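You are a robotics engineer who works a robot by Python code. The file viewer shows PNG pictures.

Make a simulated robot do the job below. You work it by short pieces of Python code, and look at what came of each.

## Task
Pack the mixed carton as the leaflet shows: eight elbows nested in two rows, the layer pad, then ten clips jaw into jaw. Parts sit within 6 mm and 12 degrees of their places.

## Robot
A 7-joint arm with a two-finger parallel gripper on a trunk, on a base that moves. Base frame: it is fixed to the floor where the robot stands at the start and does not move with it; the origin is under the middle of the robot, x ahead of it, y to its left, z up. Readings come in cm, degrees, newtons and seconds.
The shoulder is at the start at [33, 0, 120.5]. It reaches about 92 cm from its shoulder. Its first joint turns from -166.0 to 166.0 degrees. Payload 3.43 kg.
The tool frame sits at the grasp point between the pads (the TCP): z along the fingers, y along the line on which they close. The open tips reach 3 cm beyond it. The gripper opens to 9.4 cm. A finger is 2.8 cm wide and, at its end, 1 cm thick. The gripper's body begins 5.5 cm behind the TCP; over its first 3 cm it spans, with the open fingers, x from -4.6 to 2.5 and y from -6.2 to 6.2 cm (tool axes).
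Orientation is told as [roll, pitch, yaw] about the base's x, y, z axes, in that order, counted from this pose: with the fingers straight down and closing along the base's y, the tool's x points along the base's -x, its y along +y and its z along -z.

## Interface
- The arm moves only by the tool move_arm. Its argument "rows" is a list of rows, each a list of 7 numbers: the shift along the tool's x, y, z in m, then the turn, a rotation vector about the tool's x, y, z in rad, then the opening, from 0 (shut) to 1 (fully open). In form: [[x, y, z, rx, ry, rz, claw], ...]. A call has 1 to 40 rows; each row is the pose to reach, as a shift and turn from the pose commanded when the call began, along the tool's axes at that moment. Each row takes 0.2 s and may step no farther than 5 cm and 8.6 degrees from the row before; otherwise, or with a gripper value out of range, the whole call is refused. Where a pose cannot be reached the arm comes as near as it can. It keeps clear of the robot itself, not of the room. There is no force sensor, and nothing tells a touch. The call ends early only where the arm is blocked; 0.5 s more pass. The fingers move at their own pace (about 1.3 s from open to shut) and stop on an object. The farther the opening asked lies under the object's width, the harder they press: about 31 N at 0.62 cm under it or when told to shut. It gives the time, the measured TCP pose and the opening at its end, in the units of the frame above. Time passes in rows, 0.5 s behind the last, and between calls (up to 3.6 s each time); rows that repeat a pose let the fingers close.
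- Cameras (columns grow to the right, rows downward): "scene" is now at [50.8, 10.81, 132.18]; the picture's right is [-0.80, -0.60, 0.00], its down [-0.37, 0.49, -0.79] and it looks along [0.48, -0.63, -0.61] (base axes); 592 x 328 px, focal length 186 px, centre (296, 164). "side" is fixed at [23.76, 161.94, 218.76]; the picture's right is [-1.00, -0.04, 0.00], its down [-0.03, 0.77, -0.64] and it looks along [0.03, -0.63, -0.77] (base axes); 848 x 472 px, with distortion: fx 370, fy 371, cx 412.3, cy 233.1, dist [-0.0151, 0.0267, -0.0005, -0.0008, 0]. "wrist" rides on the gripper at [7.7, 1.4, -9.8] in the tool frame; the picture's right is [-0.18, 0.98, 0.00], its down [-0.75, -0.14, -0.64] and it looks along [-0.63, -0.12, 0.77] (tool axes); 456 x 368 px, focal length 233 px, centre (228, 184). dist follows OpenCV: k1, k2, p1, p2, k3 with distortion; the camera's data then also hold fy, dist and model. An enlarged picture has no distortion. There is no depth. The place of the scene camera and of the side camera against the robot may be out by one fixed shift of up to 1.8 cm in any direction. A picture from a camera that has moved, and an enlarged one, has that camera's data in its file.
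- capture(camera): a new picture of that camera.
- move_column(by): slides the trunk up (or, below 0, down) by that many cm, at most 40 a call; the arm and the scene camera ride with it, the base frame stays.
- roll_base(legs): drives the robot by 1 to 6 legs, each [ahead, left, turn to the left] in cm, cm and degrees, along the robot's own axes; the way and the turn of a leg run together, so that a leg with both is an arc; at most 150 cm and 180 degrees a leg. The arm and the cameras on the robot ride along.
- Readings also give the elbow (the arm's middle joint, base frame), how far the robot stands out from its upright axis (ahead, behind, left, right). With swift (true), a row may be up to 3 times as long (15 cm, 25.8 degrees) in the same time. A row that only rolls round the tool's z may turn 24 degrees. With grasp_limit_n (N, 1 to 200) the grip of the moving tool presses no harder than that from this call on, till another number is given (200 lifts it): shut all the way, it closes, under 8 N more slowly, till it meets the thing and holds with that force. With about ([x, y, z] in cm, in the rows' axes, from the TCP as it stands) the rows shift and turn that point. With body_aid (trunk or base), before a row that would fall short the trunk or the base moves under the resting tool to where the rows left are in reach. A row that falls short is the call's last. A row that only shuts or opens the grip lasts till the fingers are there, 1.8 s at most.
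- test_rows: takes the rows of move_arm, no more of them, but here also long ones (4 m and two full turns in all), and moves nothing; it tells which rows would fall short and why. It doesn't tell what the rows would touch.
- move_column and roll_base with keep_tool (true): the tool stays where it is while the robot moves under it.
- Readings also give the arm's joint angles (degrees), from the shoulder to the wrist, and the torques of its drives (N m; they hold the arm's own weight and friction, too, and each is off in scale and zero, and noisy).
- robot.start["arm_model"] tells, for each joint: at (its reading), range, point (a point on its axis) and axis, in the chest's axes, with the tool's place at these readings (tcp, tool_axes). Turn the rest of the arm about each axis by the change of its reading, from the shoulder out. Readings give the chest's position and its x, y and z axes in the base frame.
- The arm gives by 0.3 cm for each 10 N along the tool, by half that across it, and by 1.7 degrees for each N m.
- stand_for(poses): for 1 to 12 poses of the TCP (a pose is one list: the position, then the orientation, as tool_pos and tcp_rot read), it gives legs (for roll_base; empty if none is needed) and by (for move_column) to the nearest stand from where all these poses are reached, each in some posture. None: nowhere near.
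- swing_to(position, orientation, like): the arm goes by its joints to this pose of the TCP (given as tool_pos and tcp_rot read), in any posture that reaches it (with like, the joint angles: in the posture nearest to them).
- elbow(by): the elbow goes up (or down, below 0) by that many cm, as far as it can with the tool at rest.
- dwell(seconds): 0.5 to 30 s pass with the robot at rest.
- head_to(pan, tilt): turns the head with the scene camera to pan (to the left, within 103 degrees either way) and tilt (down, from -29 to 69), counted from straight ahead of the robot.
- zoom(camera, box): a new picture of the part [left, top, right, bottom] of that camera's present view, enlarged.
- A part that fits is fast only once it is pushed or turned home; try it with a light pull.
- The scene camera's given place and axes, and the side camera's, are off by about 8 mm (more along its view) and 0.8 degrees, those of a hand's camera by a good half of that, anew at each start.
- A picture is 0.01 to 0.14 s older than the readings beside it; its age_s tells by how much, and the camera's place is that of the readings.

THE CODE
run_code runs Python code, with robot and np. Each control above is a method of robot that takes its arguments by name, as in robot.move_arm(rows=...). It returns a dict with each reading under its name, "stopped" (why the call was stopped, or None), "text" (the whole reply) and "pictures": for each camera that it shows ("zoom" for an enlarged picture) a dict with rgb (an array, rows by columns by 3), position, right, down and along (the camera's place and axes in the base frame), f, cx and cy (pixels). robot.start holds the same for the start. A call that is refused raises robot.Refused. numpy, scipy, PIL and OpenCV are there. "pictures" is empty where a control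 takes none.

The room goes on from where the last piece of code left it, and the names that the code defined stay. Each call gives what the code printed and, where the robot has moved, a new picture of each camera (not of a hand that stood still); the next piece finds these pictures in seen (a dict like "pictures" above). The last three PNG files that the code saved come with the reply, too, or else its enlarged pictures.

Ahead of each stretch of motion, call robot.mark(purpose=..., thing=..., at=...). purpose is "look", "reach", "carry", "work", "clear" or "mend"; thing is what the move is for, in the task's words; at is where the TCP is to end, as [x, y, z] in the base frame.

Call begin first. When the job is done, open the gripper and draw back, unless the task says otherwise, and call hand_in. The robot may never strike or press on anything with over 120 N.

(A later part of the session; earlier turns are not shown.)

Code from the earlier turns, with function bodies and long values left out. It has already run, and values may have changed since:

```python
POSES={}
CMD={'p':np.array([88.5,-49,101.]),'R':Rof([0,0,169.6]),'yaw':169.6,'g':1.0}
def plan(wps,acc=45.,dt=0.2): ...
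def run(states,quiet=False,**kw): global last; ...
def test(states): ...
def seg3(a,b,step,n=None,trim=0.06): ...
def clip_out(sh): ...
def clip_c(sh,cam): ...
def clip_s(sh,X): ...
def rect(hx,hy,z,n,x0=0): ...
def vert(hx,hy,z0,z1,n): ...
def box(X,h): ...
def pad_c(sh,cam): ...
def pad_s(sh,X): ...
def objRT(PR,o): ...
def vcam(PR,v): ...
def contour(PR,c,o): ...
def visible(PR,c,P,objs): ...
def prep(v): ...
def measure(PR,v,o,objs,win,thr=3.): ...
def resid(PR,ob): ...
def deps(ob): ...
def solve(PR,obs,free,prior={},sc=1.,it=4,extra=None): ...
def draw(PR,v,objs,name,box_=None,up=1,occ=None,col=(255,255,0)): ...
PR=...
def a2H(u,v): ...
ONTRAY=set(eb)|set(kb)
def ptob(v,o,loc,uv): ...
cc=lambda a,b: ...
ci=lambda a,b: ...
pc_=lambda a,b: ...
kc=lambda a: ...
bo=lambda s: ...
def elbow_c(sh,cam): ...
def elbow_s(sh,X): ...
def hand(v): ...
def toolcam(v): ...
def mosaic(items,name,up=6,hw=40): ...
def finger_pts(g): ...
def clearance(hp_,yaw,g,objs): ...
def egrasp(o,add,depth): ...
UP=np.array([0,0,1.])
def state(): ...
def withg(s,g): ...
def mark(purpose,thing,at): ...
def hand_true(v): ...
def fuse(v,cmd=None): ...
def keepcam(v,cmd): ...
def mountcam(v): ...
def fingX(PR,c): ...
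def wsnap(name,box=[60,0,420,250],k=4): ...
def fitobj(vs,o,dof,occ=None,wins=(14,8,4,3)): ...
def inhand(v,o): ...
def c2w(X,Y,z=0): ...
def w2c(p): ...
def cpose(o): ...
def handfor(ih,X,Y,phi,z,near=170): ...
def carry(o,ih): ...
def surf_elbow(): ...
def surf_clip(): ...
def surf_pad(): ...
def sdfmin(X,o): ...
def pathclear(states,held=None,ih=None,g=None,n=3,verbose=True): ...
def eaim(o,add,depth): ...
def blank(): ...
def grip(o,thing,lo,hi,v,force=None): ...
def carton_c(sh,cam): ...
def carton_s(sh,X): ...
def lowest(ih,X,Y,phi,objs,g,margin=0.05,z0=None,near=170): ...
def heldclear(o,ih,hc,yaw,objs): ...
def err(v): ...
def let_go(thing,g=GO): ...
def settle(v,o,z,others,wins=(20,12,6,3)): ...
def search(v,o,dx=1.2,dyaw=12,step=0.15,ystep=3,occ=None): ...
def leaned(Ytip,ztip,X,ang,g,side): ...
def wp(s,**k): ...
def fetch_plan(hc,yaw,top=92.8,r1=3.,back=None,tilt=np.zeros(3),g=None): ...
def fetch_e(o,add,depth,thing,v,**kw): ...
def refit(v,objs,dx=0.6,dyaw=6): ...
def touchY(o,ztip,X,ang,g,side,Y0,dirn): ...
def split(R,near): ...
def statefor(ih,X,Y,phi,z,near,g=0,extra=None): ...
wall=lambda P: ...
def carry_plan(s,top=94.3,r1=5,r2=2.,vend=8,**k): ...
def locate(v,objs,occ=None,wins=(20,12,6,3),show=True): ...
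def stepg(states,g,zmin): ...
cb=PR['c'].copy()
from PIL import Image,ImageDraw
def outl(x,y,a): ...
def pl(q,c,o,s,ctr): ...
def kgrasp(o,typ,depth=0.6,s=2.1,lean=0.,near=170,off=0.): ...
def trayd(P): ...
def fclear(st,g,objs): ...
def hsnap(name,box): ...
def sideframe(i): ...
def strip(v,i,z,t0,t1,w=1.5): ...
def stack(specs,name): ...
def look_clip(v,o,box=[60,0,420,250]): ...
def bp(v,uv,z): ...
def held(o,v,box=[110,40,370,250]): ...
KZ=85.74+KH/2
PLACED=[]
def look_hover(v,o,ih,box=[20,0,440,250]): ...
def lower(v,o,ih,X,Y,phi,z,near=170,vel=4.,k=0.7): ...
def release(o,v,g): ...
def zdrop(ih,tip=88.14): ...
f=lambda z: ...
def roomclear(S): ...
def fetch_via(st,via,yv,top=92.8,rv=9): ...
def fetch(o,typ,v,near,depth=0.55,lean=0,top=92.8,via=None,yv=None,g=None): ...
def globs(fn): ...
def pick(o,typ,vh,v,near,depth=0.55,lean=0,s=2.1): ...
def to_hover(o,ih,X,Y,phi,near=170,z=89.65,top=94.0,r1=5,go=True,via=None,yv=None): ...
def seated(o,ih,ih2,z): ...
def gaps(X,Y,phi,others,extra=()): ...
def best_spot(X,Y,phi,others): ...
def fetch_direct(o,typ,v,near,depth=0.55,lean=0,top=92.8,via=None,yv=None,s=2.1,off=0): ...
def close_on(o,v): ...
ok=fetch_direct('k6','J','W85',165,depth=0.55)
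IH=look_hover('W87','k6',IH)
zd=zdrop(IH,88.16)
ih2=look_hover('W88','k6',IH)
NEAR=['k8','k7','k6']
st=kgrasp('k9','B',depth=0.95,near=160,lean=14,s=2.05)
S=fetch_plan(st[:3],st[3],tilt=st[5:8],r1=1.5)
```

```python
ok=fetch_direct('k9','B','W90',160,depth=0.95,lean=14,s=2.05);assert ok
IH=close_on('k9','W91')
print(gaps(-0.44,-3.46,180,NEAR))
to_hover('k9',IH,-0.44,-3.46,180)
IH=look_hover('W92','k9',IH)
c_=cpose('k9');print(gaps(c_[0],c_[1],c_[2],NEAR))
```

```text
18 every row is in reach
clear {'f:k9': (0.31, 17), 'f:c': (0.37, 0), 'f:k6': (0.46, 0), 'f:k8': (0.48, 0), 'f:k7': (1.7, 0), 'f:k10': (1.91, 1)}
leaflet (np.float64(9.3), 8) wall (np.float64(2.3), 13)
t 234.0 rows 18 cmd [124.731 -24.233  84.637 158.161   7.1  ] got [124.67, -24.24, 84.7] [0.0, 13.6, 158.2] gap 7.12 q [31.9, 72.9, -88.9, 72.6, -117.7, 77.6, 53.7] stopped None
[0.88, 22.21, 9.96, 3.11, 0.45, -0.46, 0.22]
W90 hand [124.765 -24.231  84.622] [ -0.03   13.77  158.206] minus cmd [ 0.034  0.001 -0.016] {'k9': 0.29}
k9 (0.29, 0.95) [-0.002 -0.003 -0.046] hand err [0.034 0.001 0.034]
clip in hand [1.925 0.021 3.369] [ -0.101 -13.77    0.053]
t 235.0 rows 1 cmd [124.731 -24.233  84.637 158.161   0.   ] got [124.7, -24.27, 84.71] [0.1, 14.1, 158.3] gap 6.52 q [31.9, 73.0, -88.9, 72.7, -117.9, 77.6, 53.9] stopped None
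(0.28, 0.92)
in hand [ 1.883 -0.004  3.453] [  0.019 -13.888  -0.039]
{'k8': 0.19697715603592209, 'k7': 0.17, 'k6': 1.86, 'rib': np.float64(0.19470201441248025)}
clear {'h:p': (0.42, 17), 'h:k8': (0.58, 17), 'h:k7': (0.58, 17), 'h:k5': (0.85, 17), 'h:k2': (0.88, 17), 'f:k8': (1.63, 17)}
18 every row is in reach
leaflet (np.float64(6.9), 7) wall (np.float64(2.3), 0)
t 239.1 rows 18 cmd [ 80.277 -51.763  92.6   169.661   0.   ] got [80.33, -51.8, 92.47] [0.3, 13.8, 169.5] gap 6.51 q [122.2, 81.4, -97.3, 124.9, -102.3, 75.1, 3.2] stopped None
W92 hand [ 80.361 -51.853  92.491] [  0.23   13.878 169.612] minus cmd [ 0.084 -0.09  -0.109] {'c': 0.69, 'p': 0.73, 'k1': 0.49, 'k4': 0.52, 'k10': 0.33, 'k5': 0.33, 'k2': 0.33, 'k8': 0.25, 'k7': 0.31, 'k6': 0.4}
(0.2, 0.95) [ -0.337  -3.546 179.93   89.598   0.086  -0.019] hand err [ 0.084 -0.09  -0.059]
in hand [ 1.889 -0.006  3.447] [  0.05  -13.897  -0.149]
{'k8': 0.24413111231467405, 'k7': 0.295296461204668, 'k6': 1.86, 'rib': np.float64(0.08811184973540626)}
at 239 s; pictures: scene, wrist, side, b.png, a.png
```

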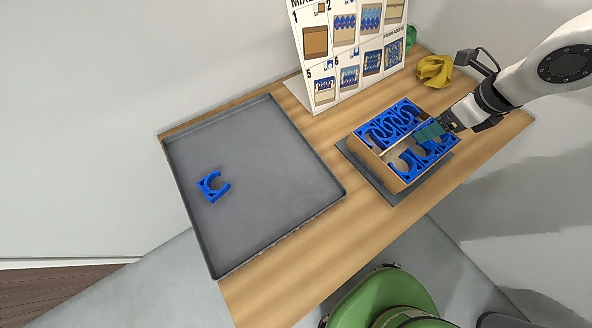

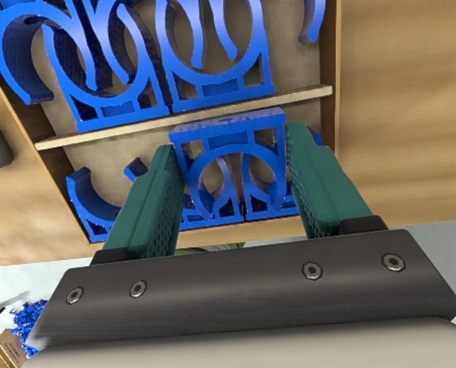

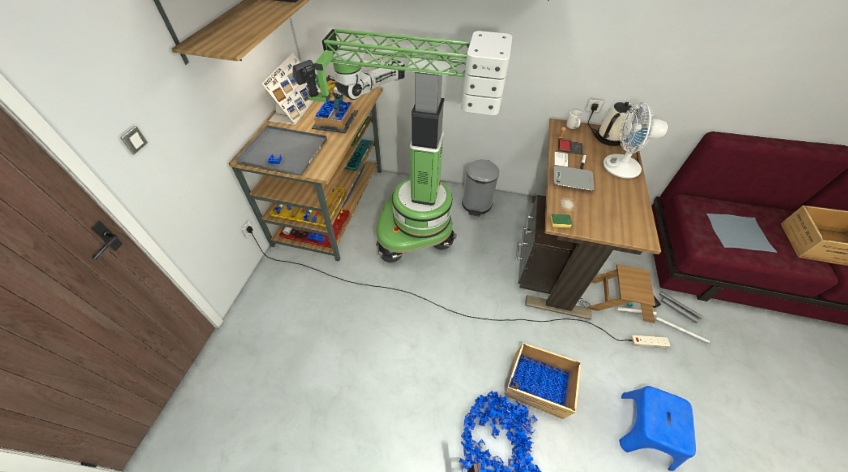

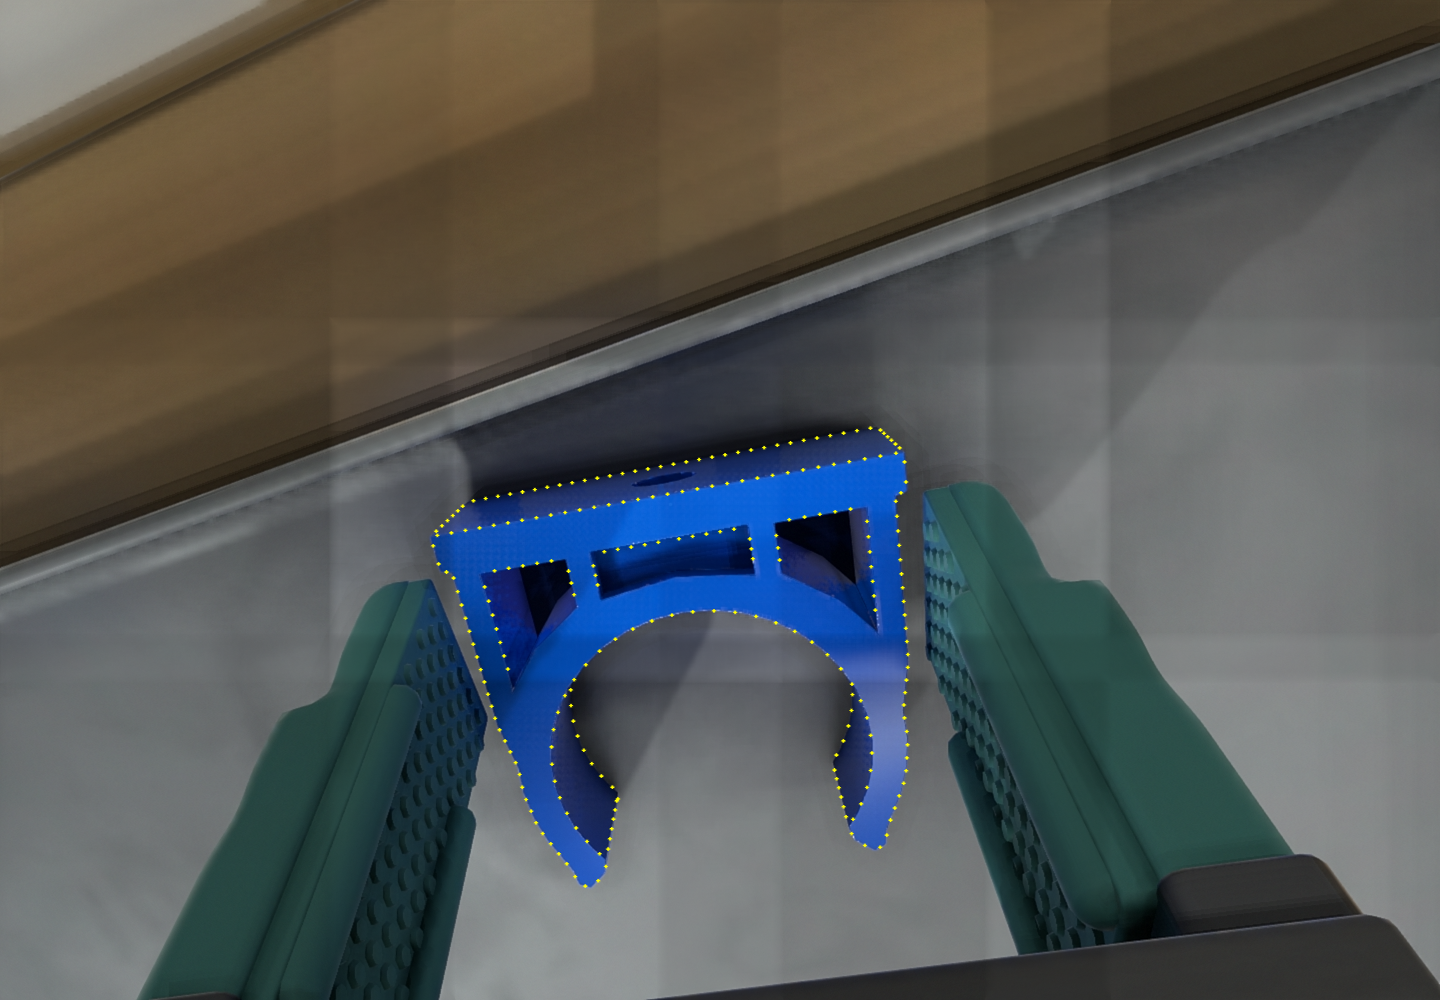

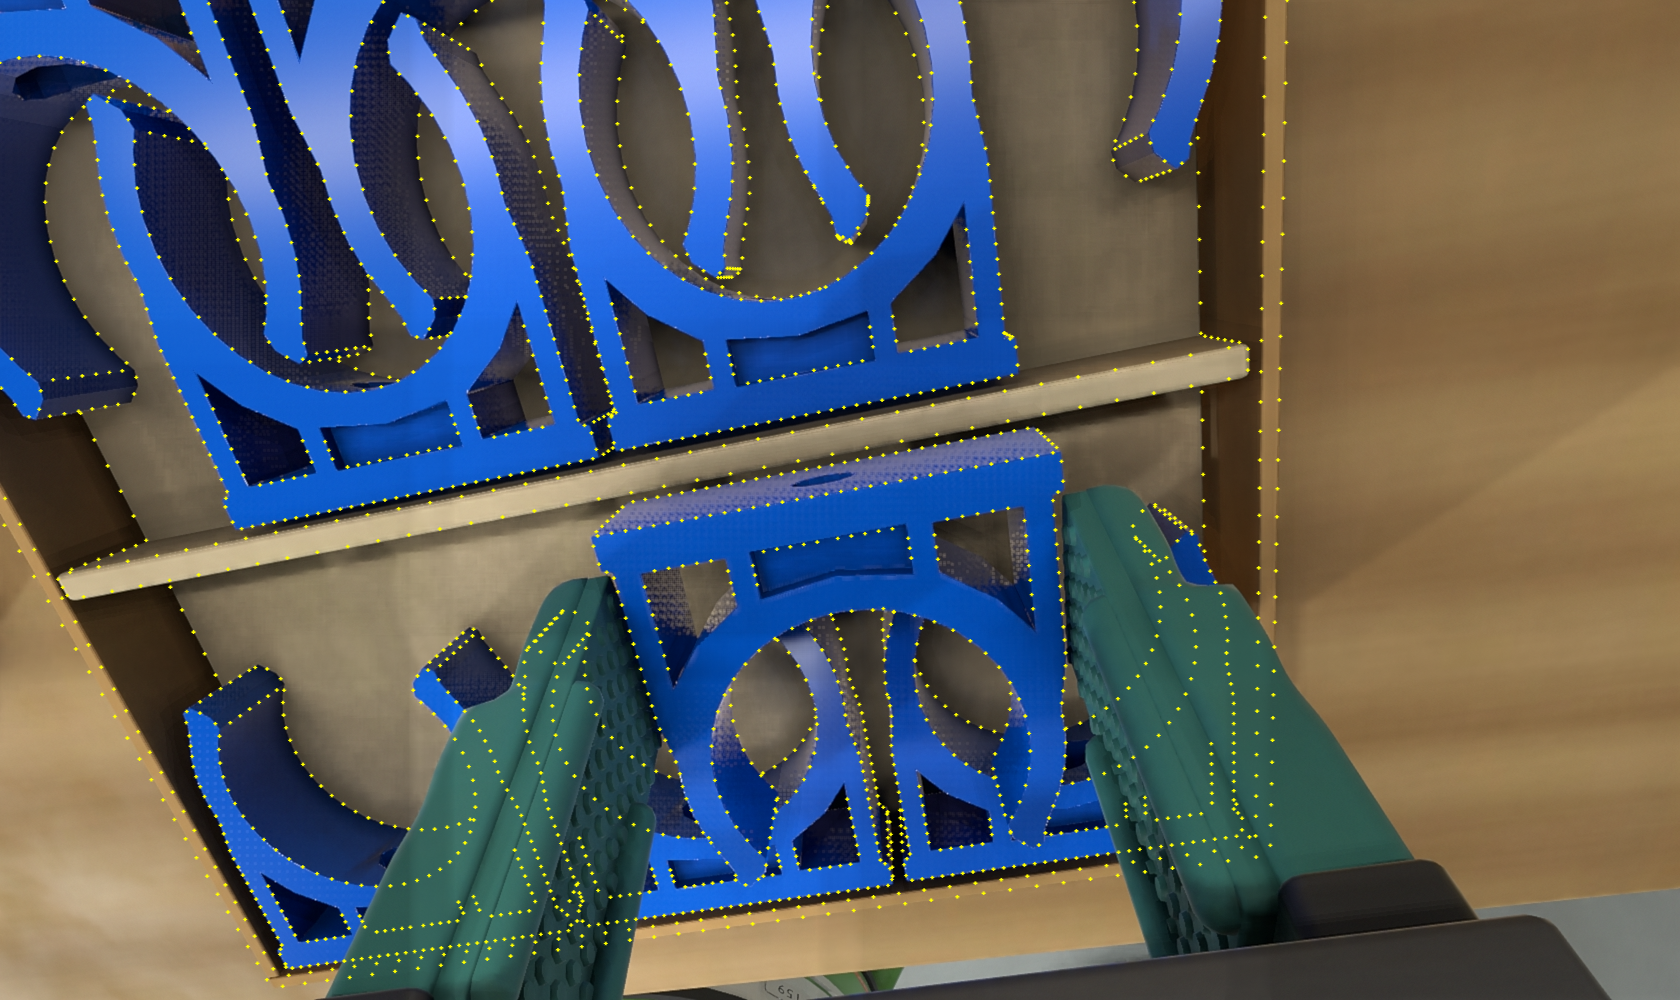

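```python
lower('W92','k9',IH,-0.43,-3.47,180,KZ+0.04,k=0.5,vel=3.5)
ih2=look_hover('W93','k9',IH)
assert seated('k9',IH,ih2,KZ+0.04)
release('k9','W94',7.1)
print(gaps(-0.44,3.40,180,NEAR+['k9']))
```

```text
clear {'h:p': (0.06, 4), 'h:k7': (0.13, 4), 'h:k8': (0.17, 3), 'h:e2': (0.33, 4), 'h:e1': (0.34, 4), 'h:k5': (0.85, 0)}
t 240.4 rows 5 cmd [ 80.239 -51.725  89.856 169.644   0.   ] got [80.24, -51.81, 89.81] [0.3, 13.8, 169.5] gap 6.51 q [122.4, 79.3, -100.7, 123.9, -105.8, 73.3, 2.7] stopped None
torques [0.67, 15.33, 9.25, 2.06, 0.77, -0.6, 0.11]
W93 hand [ 80.342 -51.777  89.767] [  0.228  13.895 169.602] minus cmd [ 0.103 -0.052 -0.089] {'c': 0.78, 'p': 0.95, 'k1': 0.48, 'k4': 0.61, 'k10': 0.39, 'k5': 0.3, 'k2': 0.34, 'k8': 0.4, 'k7': 0.33, 'k6': 0.41}
(0.22, 0.91) [ -0.372  -3.476 179.889  86.874   0.169  -0.074] hand err [ 0.103 -0.052 -0.039]
in hand [ 1.886 -0.004  3.446] [  0.018 -13.97   -0.057]
t 241.2 rows 1 cmd [ 80.239 -51.725  89.856 169.644   7.1  ] got [80.37, -51.81, 89.76] [0.3, 13.8, 169.5] gap 7.13 q [122.4, 79.4, -100.6, 123.9, -105.7, 73.4, 2.7] stopped None
W94 hand [ 80.35  -51.784  89.816] [  0.236  13.91  169.612] minus cmd [ 0.111 -0.059 -0.039] {'c': 1.1, 'p': 1.09, 'k1': 0.61, 'k4': 0.52, 'k10': 0.45, 'k5': 0.34, 'k2': 0.33, 'k8': 0.35, 'k7': 0.3, 'k6': 0.25}
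(0.44, 0.79) [ -0.35   -3.479 179.909  86.85    0.      0.   ]
6dof (0.25, 0.91) [ -0.36   -3.478 179.935  86.858  -0.022  -0.004]
{'k8': 0.223606797749979, 'k7': 1.85, 'k6': 0.24166091947189144, 'k9': 0.29, 'rib': np.float64(0.1845662087724167)}
at 241 s; pictures: scene, wrist, side, a.png
```

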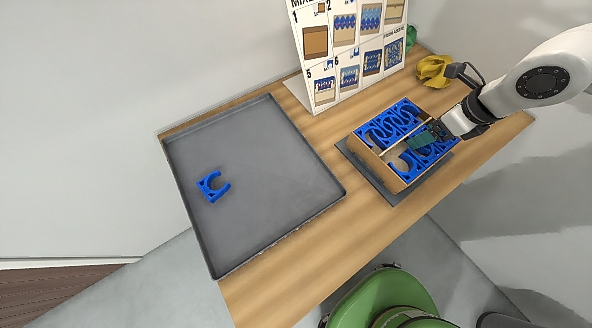

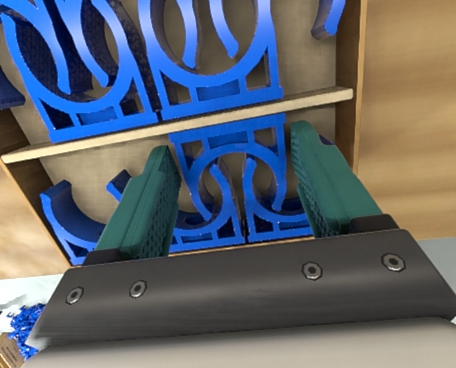

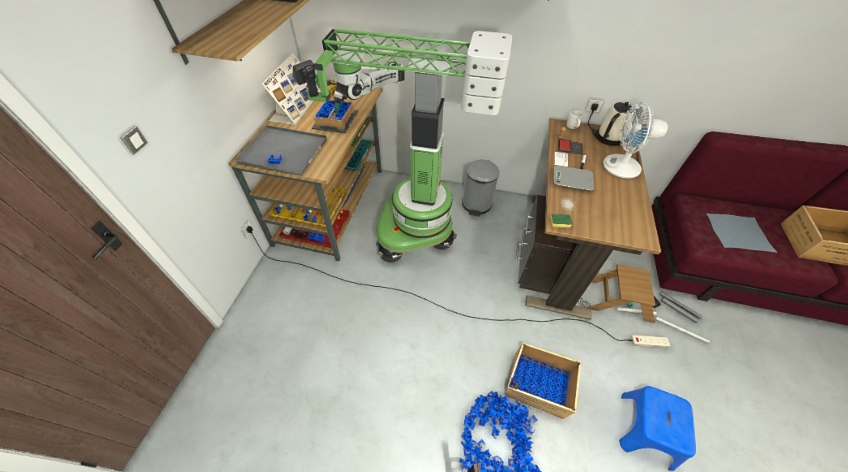

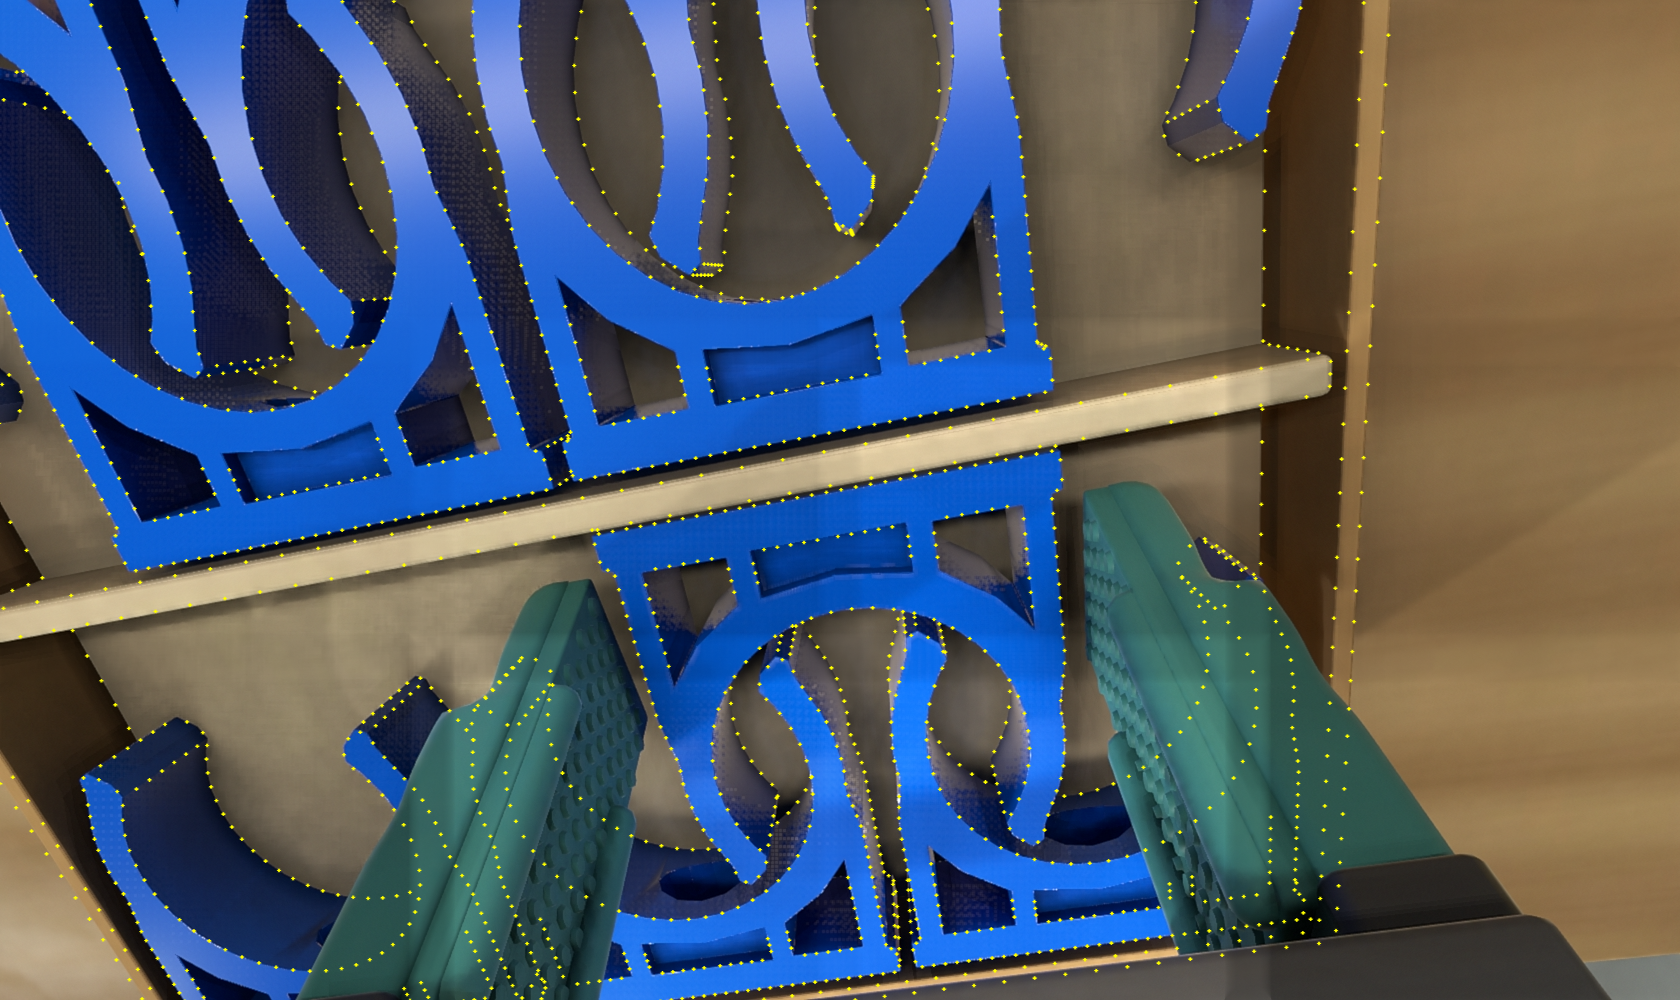

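```python
ok=fetch_direct('k3','B','W95',265,depth=0.55,top=93.0);assert ok
IH=close_on('k3','W96');assert abs(IH[1][2]-3.3)<0.17
to_hover('k3',IH,-0.45,3.40,180)
IH=look_hover('W97','k3',IH)
c_=cpose('k3');print(gaps(c_[0],c_[1],c_[2],NEAR+['k9']))
```

```text
20 every row is in reach
clear {'f:k3': (0.31, 18), 'f:k9': (0.33, 0), 'f:k8': (0.7, 1), 'f:k7': (0.84, 0), 'f:p': (0.88, 0), 'f:k2': (1.46, 1)}
leaflet (np.float64(17.0), 7) wall (np.float64(16.5), 15)
t 245.6 rows 20 cmd [111.849  -5.373  85.117 267.267   7.1  ] got [112.07, -5.32, 85.25] [-0.2, 0.1, -92.8] gap 7.13 q [19.2, 76.1, -97.1, 87.3, -103.4, 82.5, -28.1] stopped None
[0.42, 19.76, 10.59, 1.59, 0.71, -0.34, 0.18]
W95 hand [111.87   -5.342  85.17 ] [ -0.211   0.044 -92.798] minus cmd [0.02  0.032 0.052] {'k3': 0.29}
k3 (0.27, 0.93) [ 0.002 -0.001 -0.03 ] hand err [0.02  0.032 0.102]
clip in hand [ 2.064 -0.006  3.363] [ 0.035 -0.044  0.211]
t 246.4 rows 1 cmd [111.849  -5.373  85.117 267.267   0.   ] got [112.07, -5.34, 85.26] [-0.3, 0.1, -92.8] gap 6.52 q [19.2, 76.1, -97.1, 87.3, -103.4, 82.5, -28.1] stopped None
(0.34, 0.91)
in hand [2.064 0.    3.312] [0.047 0.02  0.308]
clear {'h:p': (0.43, 17), 'h:k6': (0.58, 17), 'h:k8': (0.58, 17), 'h:k9': (0.58, 17), 'h:k2': (0.8, 17), 'h:k5': (0.91, 17)}
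18 every row is in reach
leaflet (np.float64(18.6), 10) wall (np.float64(16.5), 0)
t 250.6 rows 18 cmd [ 82.078 -45.133  93.013 169.628   0.   ] got [82.07, -45.21, 93.05] [-0.3, 0.0, 169.6] gap 6.51 q [108.1, 82.9, -97.8, 128.8, -100.2, 88.2, 20.9] stopped None
W97 hand [ 82.067 -45.18   92.998] [ -0.33    0.054 169.592] minus cmd [-0.011 -0.047 -0.015] {'c': 1.09, 'p': 1.11, 'k1': 0.29, 'k4': 0.65, 'k10': 0.4, 'k5': 0.32, 'k2': 0.29, 'k8': 0.51, 'k7': 0.36, 'k6': 0.32, 'k9': 0.57}
(0.29, 0.87) [ -0.439   3.354 179.984  89.703  -0.069   0.114] hand err [-0.011 -0.047  0.035]
in hand [ 2.074 -0.002  3.297] [0.067 0.06  0.261]
{'k8': 0.24515301344262524, 'k7': 1.85, 'k6': 0.2195449840010015, 'k9': 0.25, 'rib': np.float64(0.18220151028604598)}
at 251 s; pictures: scene, wrist, side, b.png, a.png
```

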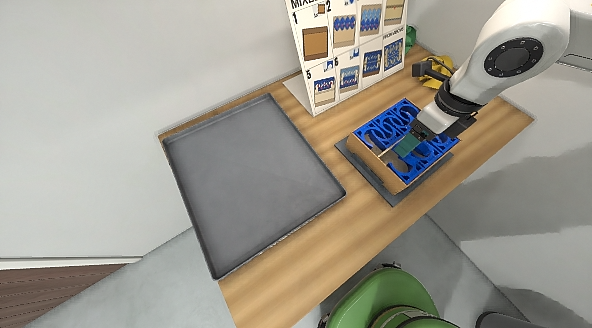

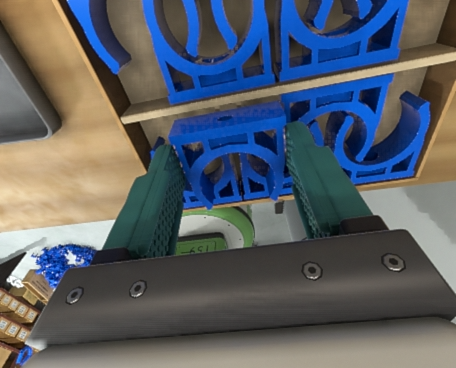

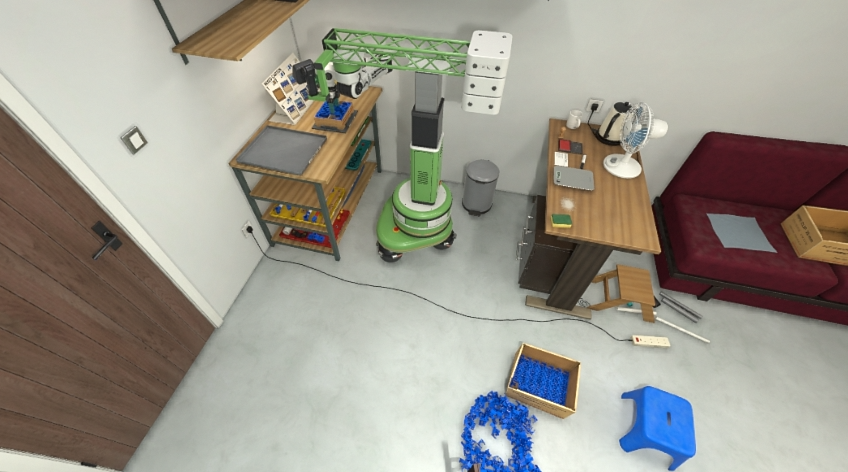

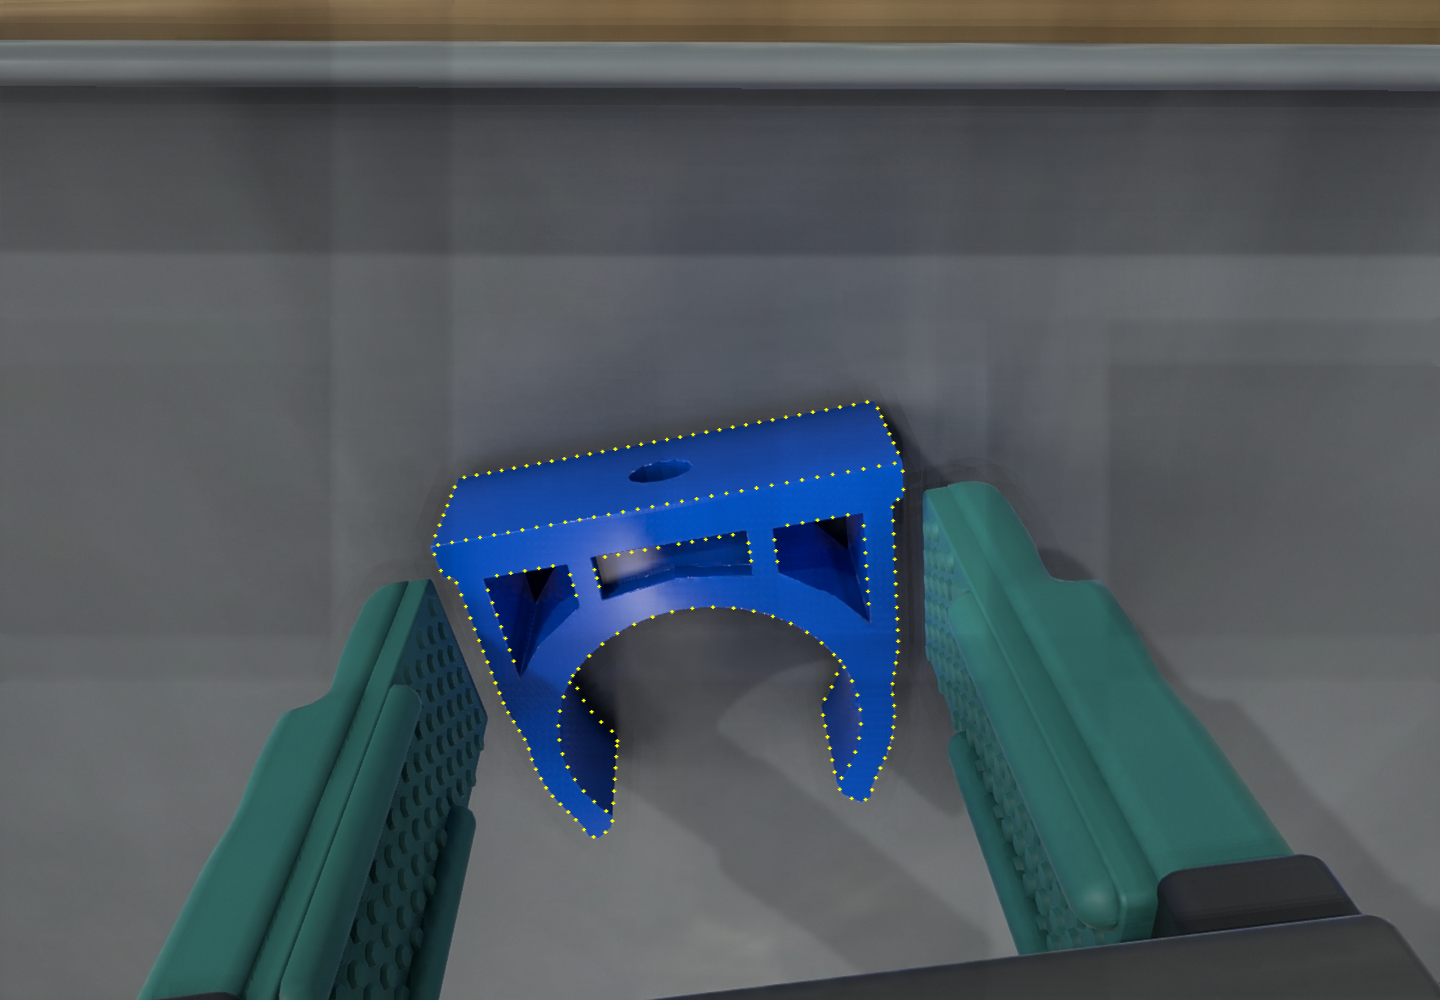

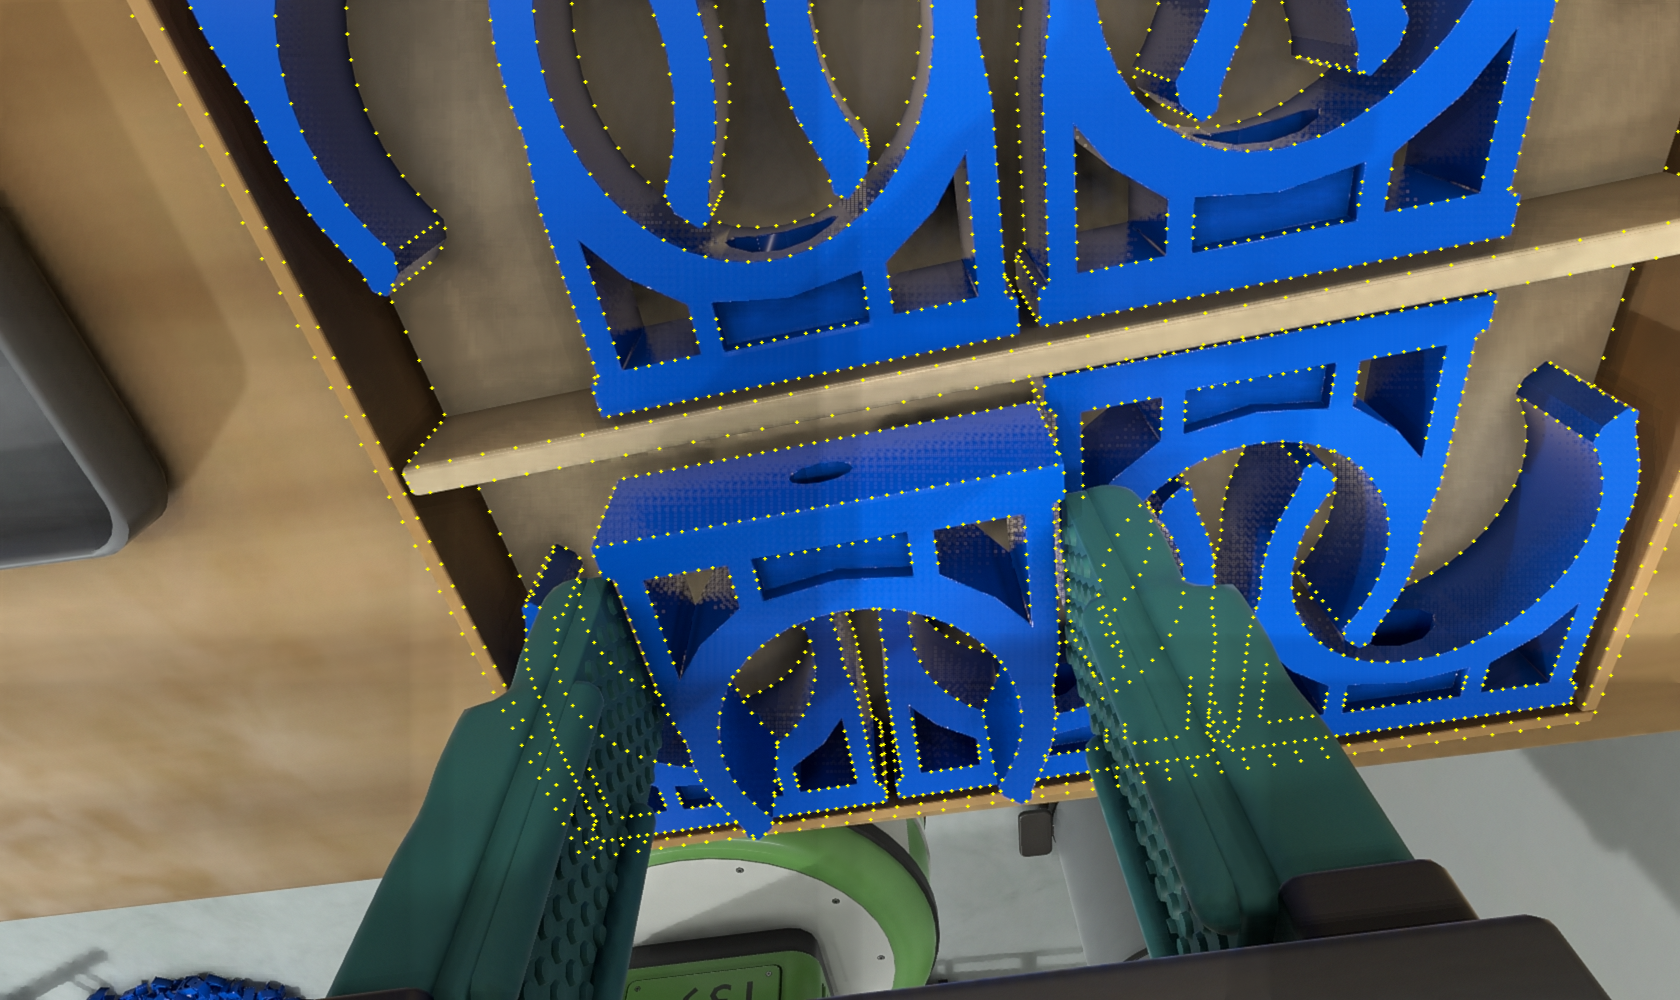

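```python
zd=zdrop(IH,88.12)
lower('W97','k3',IH,-0.45,3.40,180,zd,k=0.3)
ih2=look_hover('W98','k3',IH)
assert seated('k3',IH,ih2,zd)
release('k3','W99',7.1)
assert abs(cpose('k3')[0]+0.44)<0.2 and abs(cpose('k3')[1]-3.4)<0.2
p0=CMD['p'].copy();pe=np.array([76.,-55.,105.])
S=stepg(plan([dict(p=p0+6*UP,v=14,r=3.5),dict(p=pe,v=20)]),9.4,93.)
test(S);pathclear(S);roomclear(S)
mark('clear','clip',pe);run(S)
hsnap('H14',[335,80,475,205]);draw(PR,'H14',['c']+PLACED,'b.png')
Image.fromarray(POSES['H14']['rgb']).save('c.png')
```

```text
clear {'f:k9': (0.13, 3), 'h:p': (0.19, 1), 'h:k8': (0.21, 3), 'h:k6': (0.24, 3), 'h:k9': (0.3, 0), 'h:k2': (0.79, 0)}
t 251.7 rows 4 cmd [ 82.074 -45.116  90.858 169.608   0.   ] got [82.06, -45.18, 91.01] [-0.3, 0.0, 169.6] gap 6.51 q [108.3, 81.4, -100.7, 128.0, -103.1, 86.8, 20.5] stopped None
torques [0.85, 14.97, 9.17, 2.01, 0.75, -0.3, 0.16]
W98 hand [ 82.038 -45.159  90.851] [ -0.34    0.031 169.594] minus cmd [-0.036 -0.043 -0.007] {'c': 0.86, 'p': 0.58, 'k1': 0.46, 'k4': 0.6, 'k10': 0.42, 'k5': 0.37, 'k2': 0.37, 'k8': 0.58, 'k7': 0.36, 'k6': 0.31, 'k9': 0.6}
(0.32, 0.88) [ -0.479   3.368 179.949  87.548  -0.085  -0.05 ] hand err [-0.036 -0.043  0.043]
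in hand [ 2.066 -0.     3.304] [ 0.03  -0.081  0.255]
t 252.5 rows 1 cmd [ 82.074 -45.116  90.858 169.608   7.1  ] got [82.07, -45.19, 90.98] [-0.3, 0.0, 169.6] gap 7.11 q [108.3, 81.4, -100.7, 128.0, -103.1, 86.8, 20.5] stopped None
W99 hand [ 82.047 -45.167  90.826] [ -0.347   0.042 169.591] minus cmd [-0.027 -0.051 -0.032] {'c': 0.83, 'p': 0.56, 'k1': 0.4, 'k4': 0.5, 'k10': 0.42, 'k5': 0.41, 'k2': 0.39, 'k8': 0.5, 'k7': 0.42, 'k6': 0.29, 'k9': 0.63}
(0.24, 0.94) [  -0.478    3.371 -179.87    86.85     0.       0.   ]
6dof (0.19, 0.94) [  -0.476    3.37  -179.865   86.856    0.007   -0.163]
9 every row is in reach
clear {'f:k3': (0.38, 0), 'f:k9': (0.38, 0), 'f:k8': (0.82, 0), 'f:k6': (0.85, 0), 'f:p': (0.86, 0), 'f:k2': (1.48, 0)}
leaflet (np.float64(22.9), 0) wall (np.float64(37.4), 0)
t 254.8 rows 9 cmd [ 76.    -55.    105.    169.608   9.4  ] got [76.04, -54.86, 104.95] [-0.3, 0.0, 169.6] gap 9.41 q [120.0, 92.9, -83.0, 117.6, -83.8, 94.7, -2.3] stopped None
at 255 s; pictures: scene, wrist, side, a.png, b.png, c.png
```

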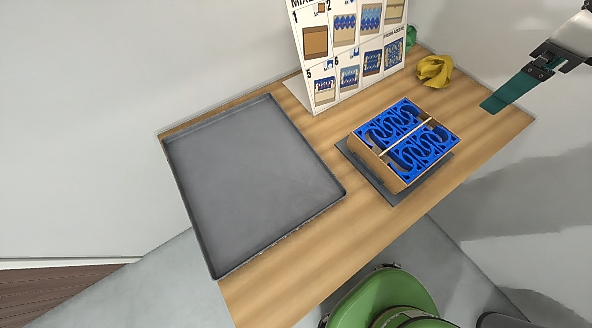

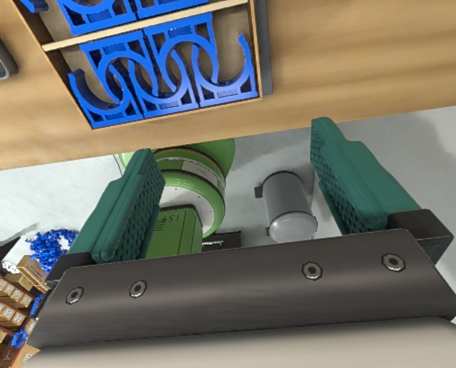

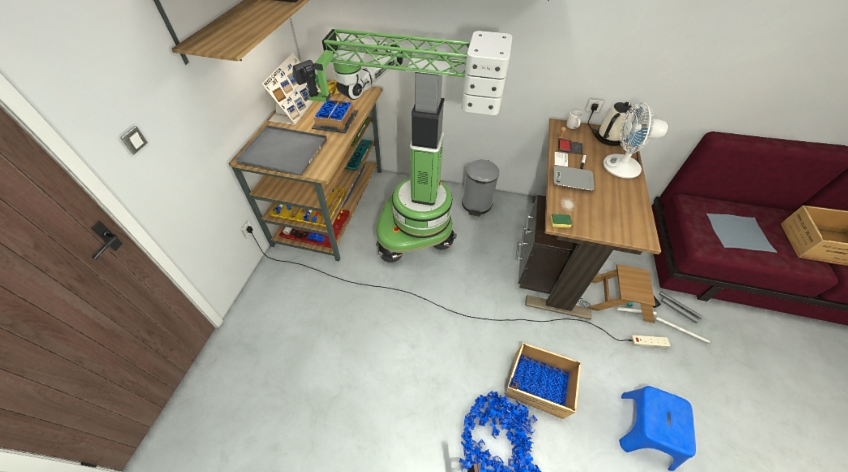

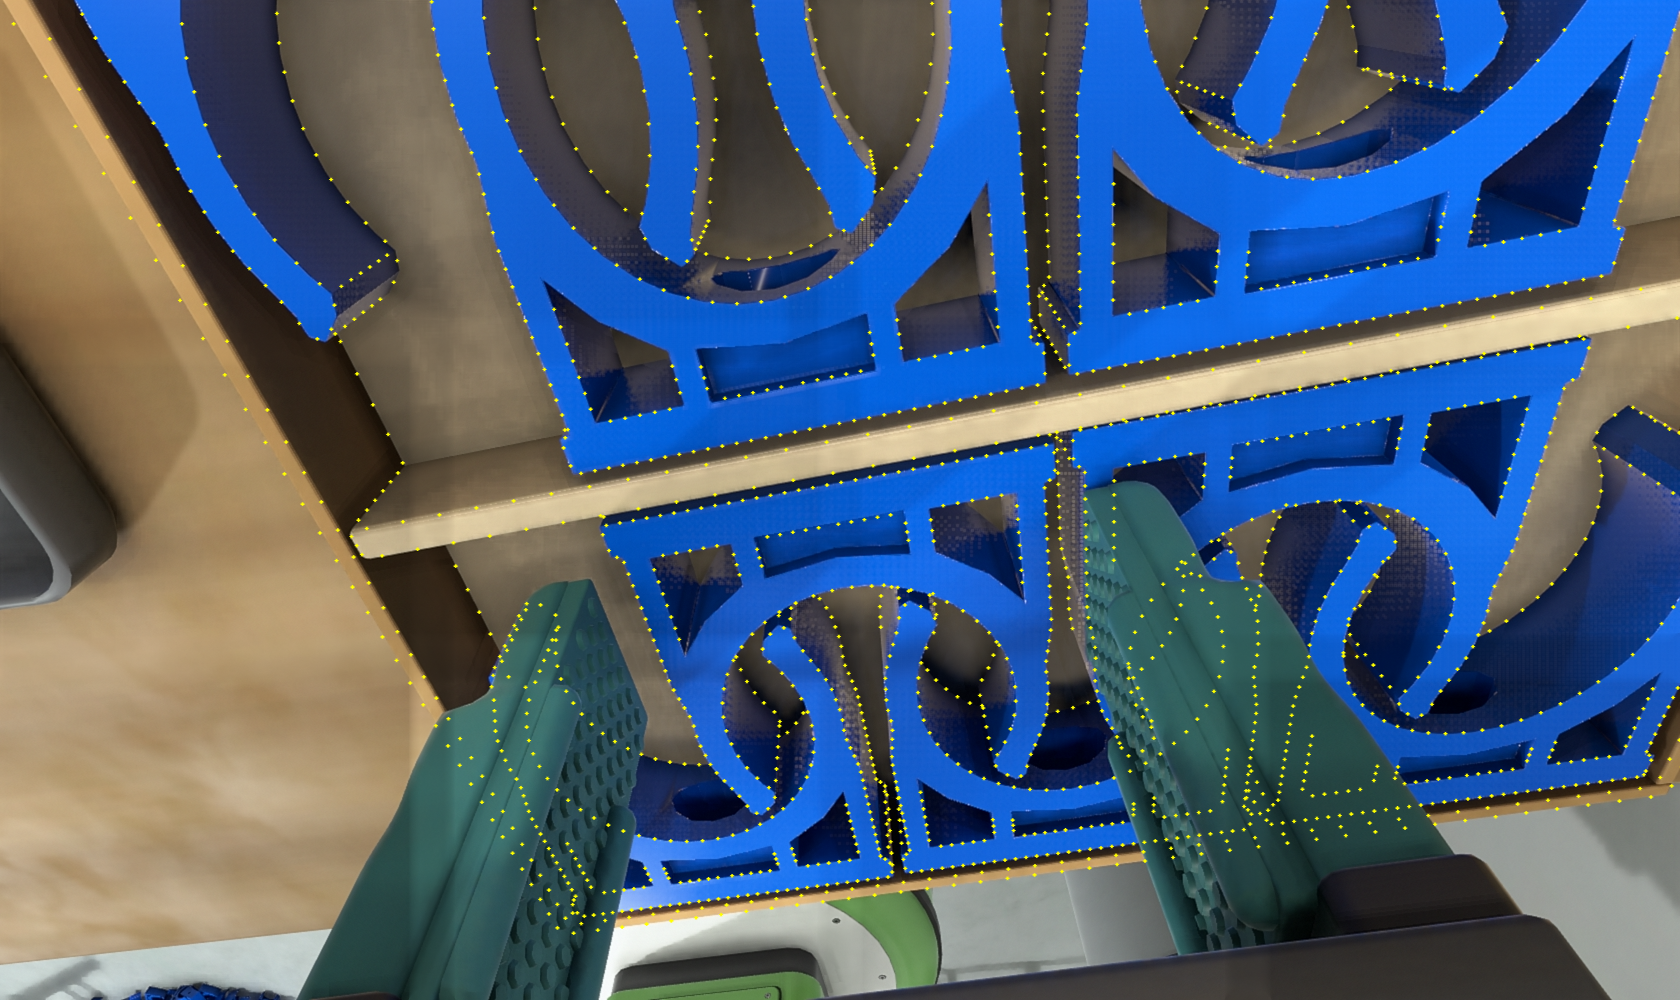

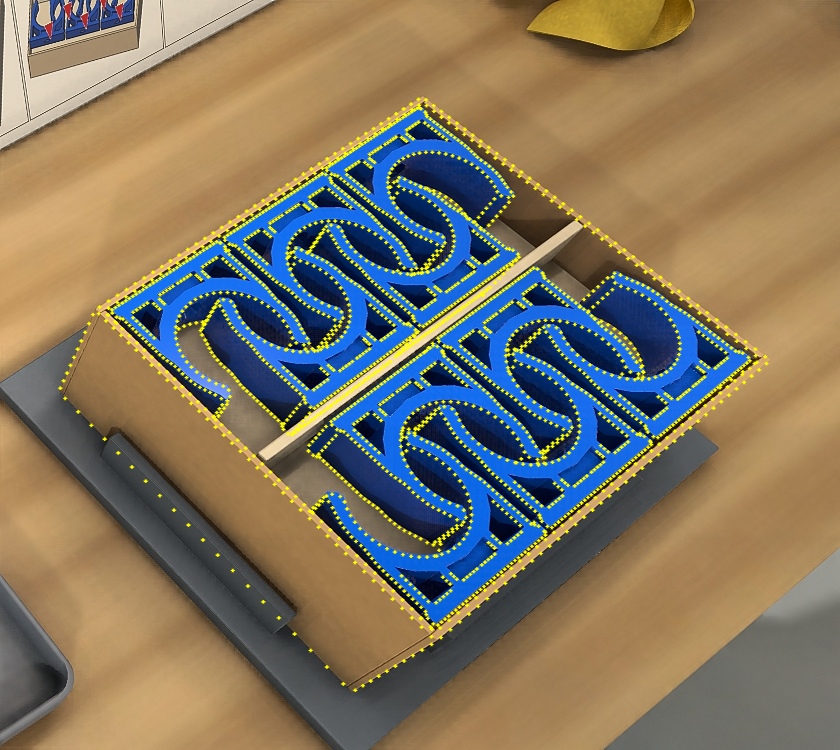

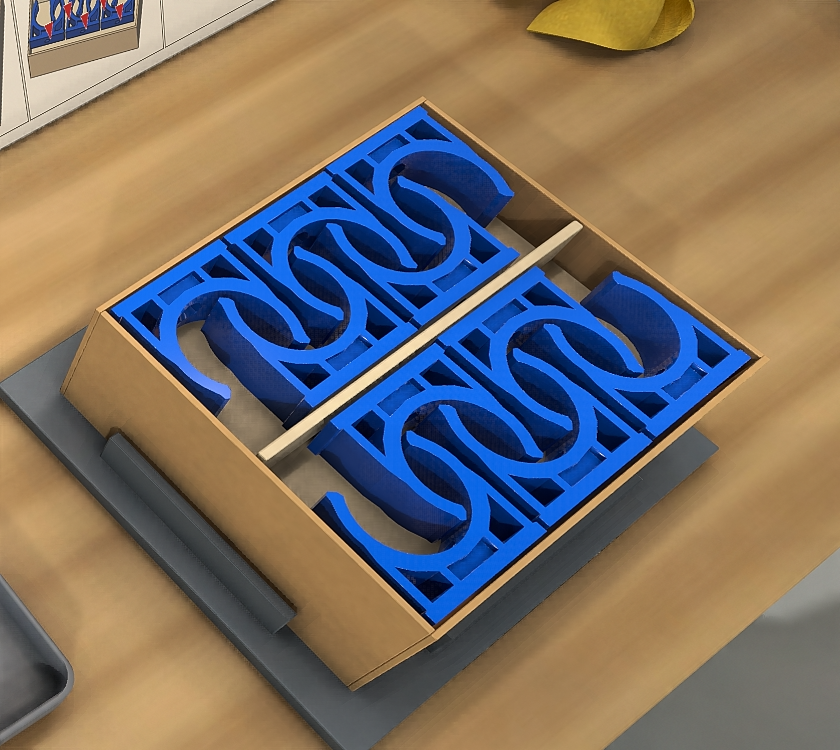

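```python
NOM={'k1':(8.85,0,180),'k4':(8.85,-6.87,180),'k10':(8.85,6.87,180),'k5':(.35,-3.43,0),'k2':(.35,3.43,0),'k8':(-8.85,0,0),'k7':(-8.85,-6.87,0),'k6':(-8.85,6.87,0),'k9':(-.35,-3.43,180),'k3':(-.35,3.43,180)}
print('carton',fitobj(['H14'],'c',[0,1,2],wins=(6,4,3)),PR['c'][:3],cb[:3])
print('pad',fitobj(['H14'],'p',[0,1,2],wins=(5,3)),cpose('p')[:4])
for k,(X,Y,ph_) in NOM.items():
    q_=fitobj(['H14'],k,[0,1,2],wins=(6,4,3));c_=cpose(k)
    print(k,q_,'off %.1f mm, %.1f deg'%(10*np.hypot(c_[0]-X,c_[1]-Y),(c_[2]-ph_+180)%360-180))
Image.fromarray(POSES['H14']['rgb']).save('a.png')
```

```text
carton (0.14, 0.96) [ 83.955 -48.97  -10.317] [ 83.955 -48.97  -10.317]
pad (0.15, 0.98) [-0.015  0.032  0.038 85.736]
k1 (0.14, 0.96) off 0.6 mm, -0.0 deg
k4 (0.25, 0.96) off 1.5 mm, 0.3 deg
k10 (0.11, 0.99) off 1.1 mm, -0.2 deg
k5 (0.14, 0.96) off 1.1 mm, -0.3 deg
k2 (0.13, 0.97) off 0.5 mm, 0.2 deg
k8 (0.11, 0.92) off 0.5 mm, -0.1 deg
k7 (0.12, 0.94) off 0.9 mm, -0.1 deg
k6 (0.14, 0.97) off 0.3 mm, -0.0 deg
k9 (0.23, 0.8) off 0.7 mm, 0.0 deg
k3 (0.11, 0.97) off 1.3 mm, 0.2 deg
at 255 s; pictures: a.png
```

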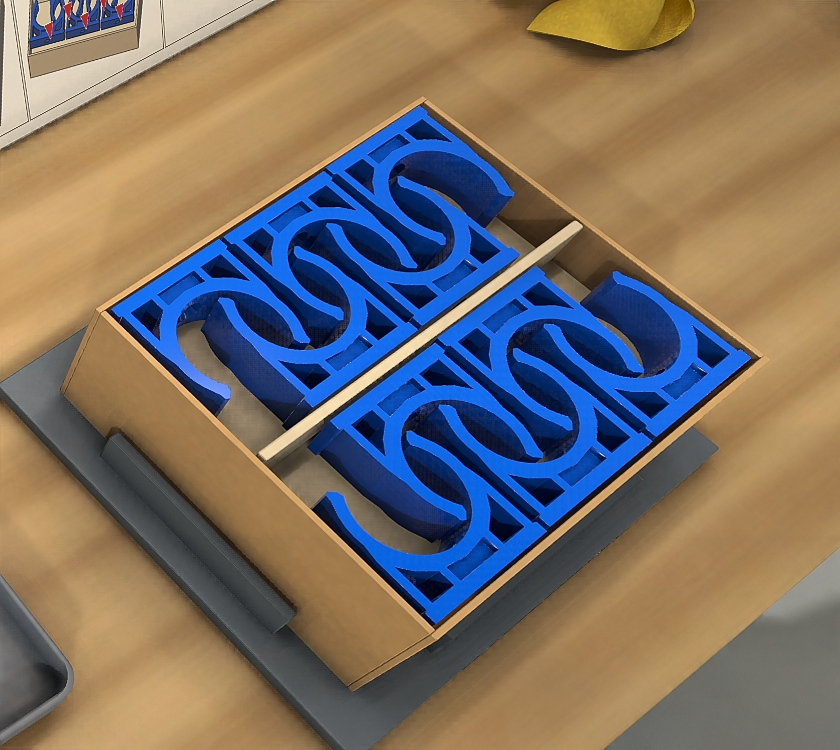

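Request:
hand_in()

```text
Handed in.
```

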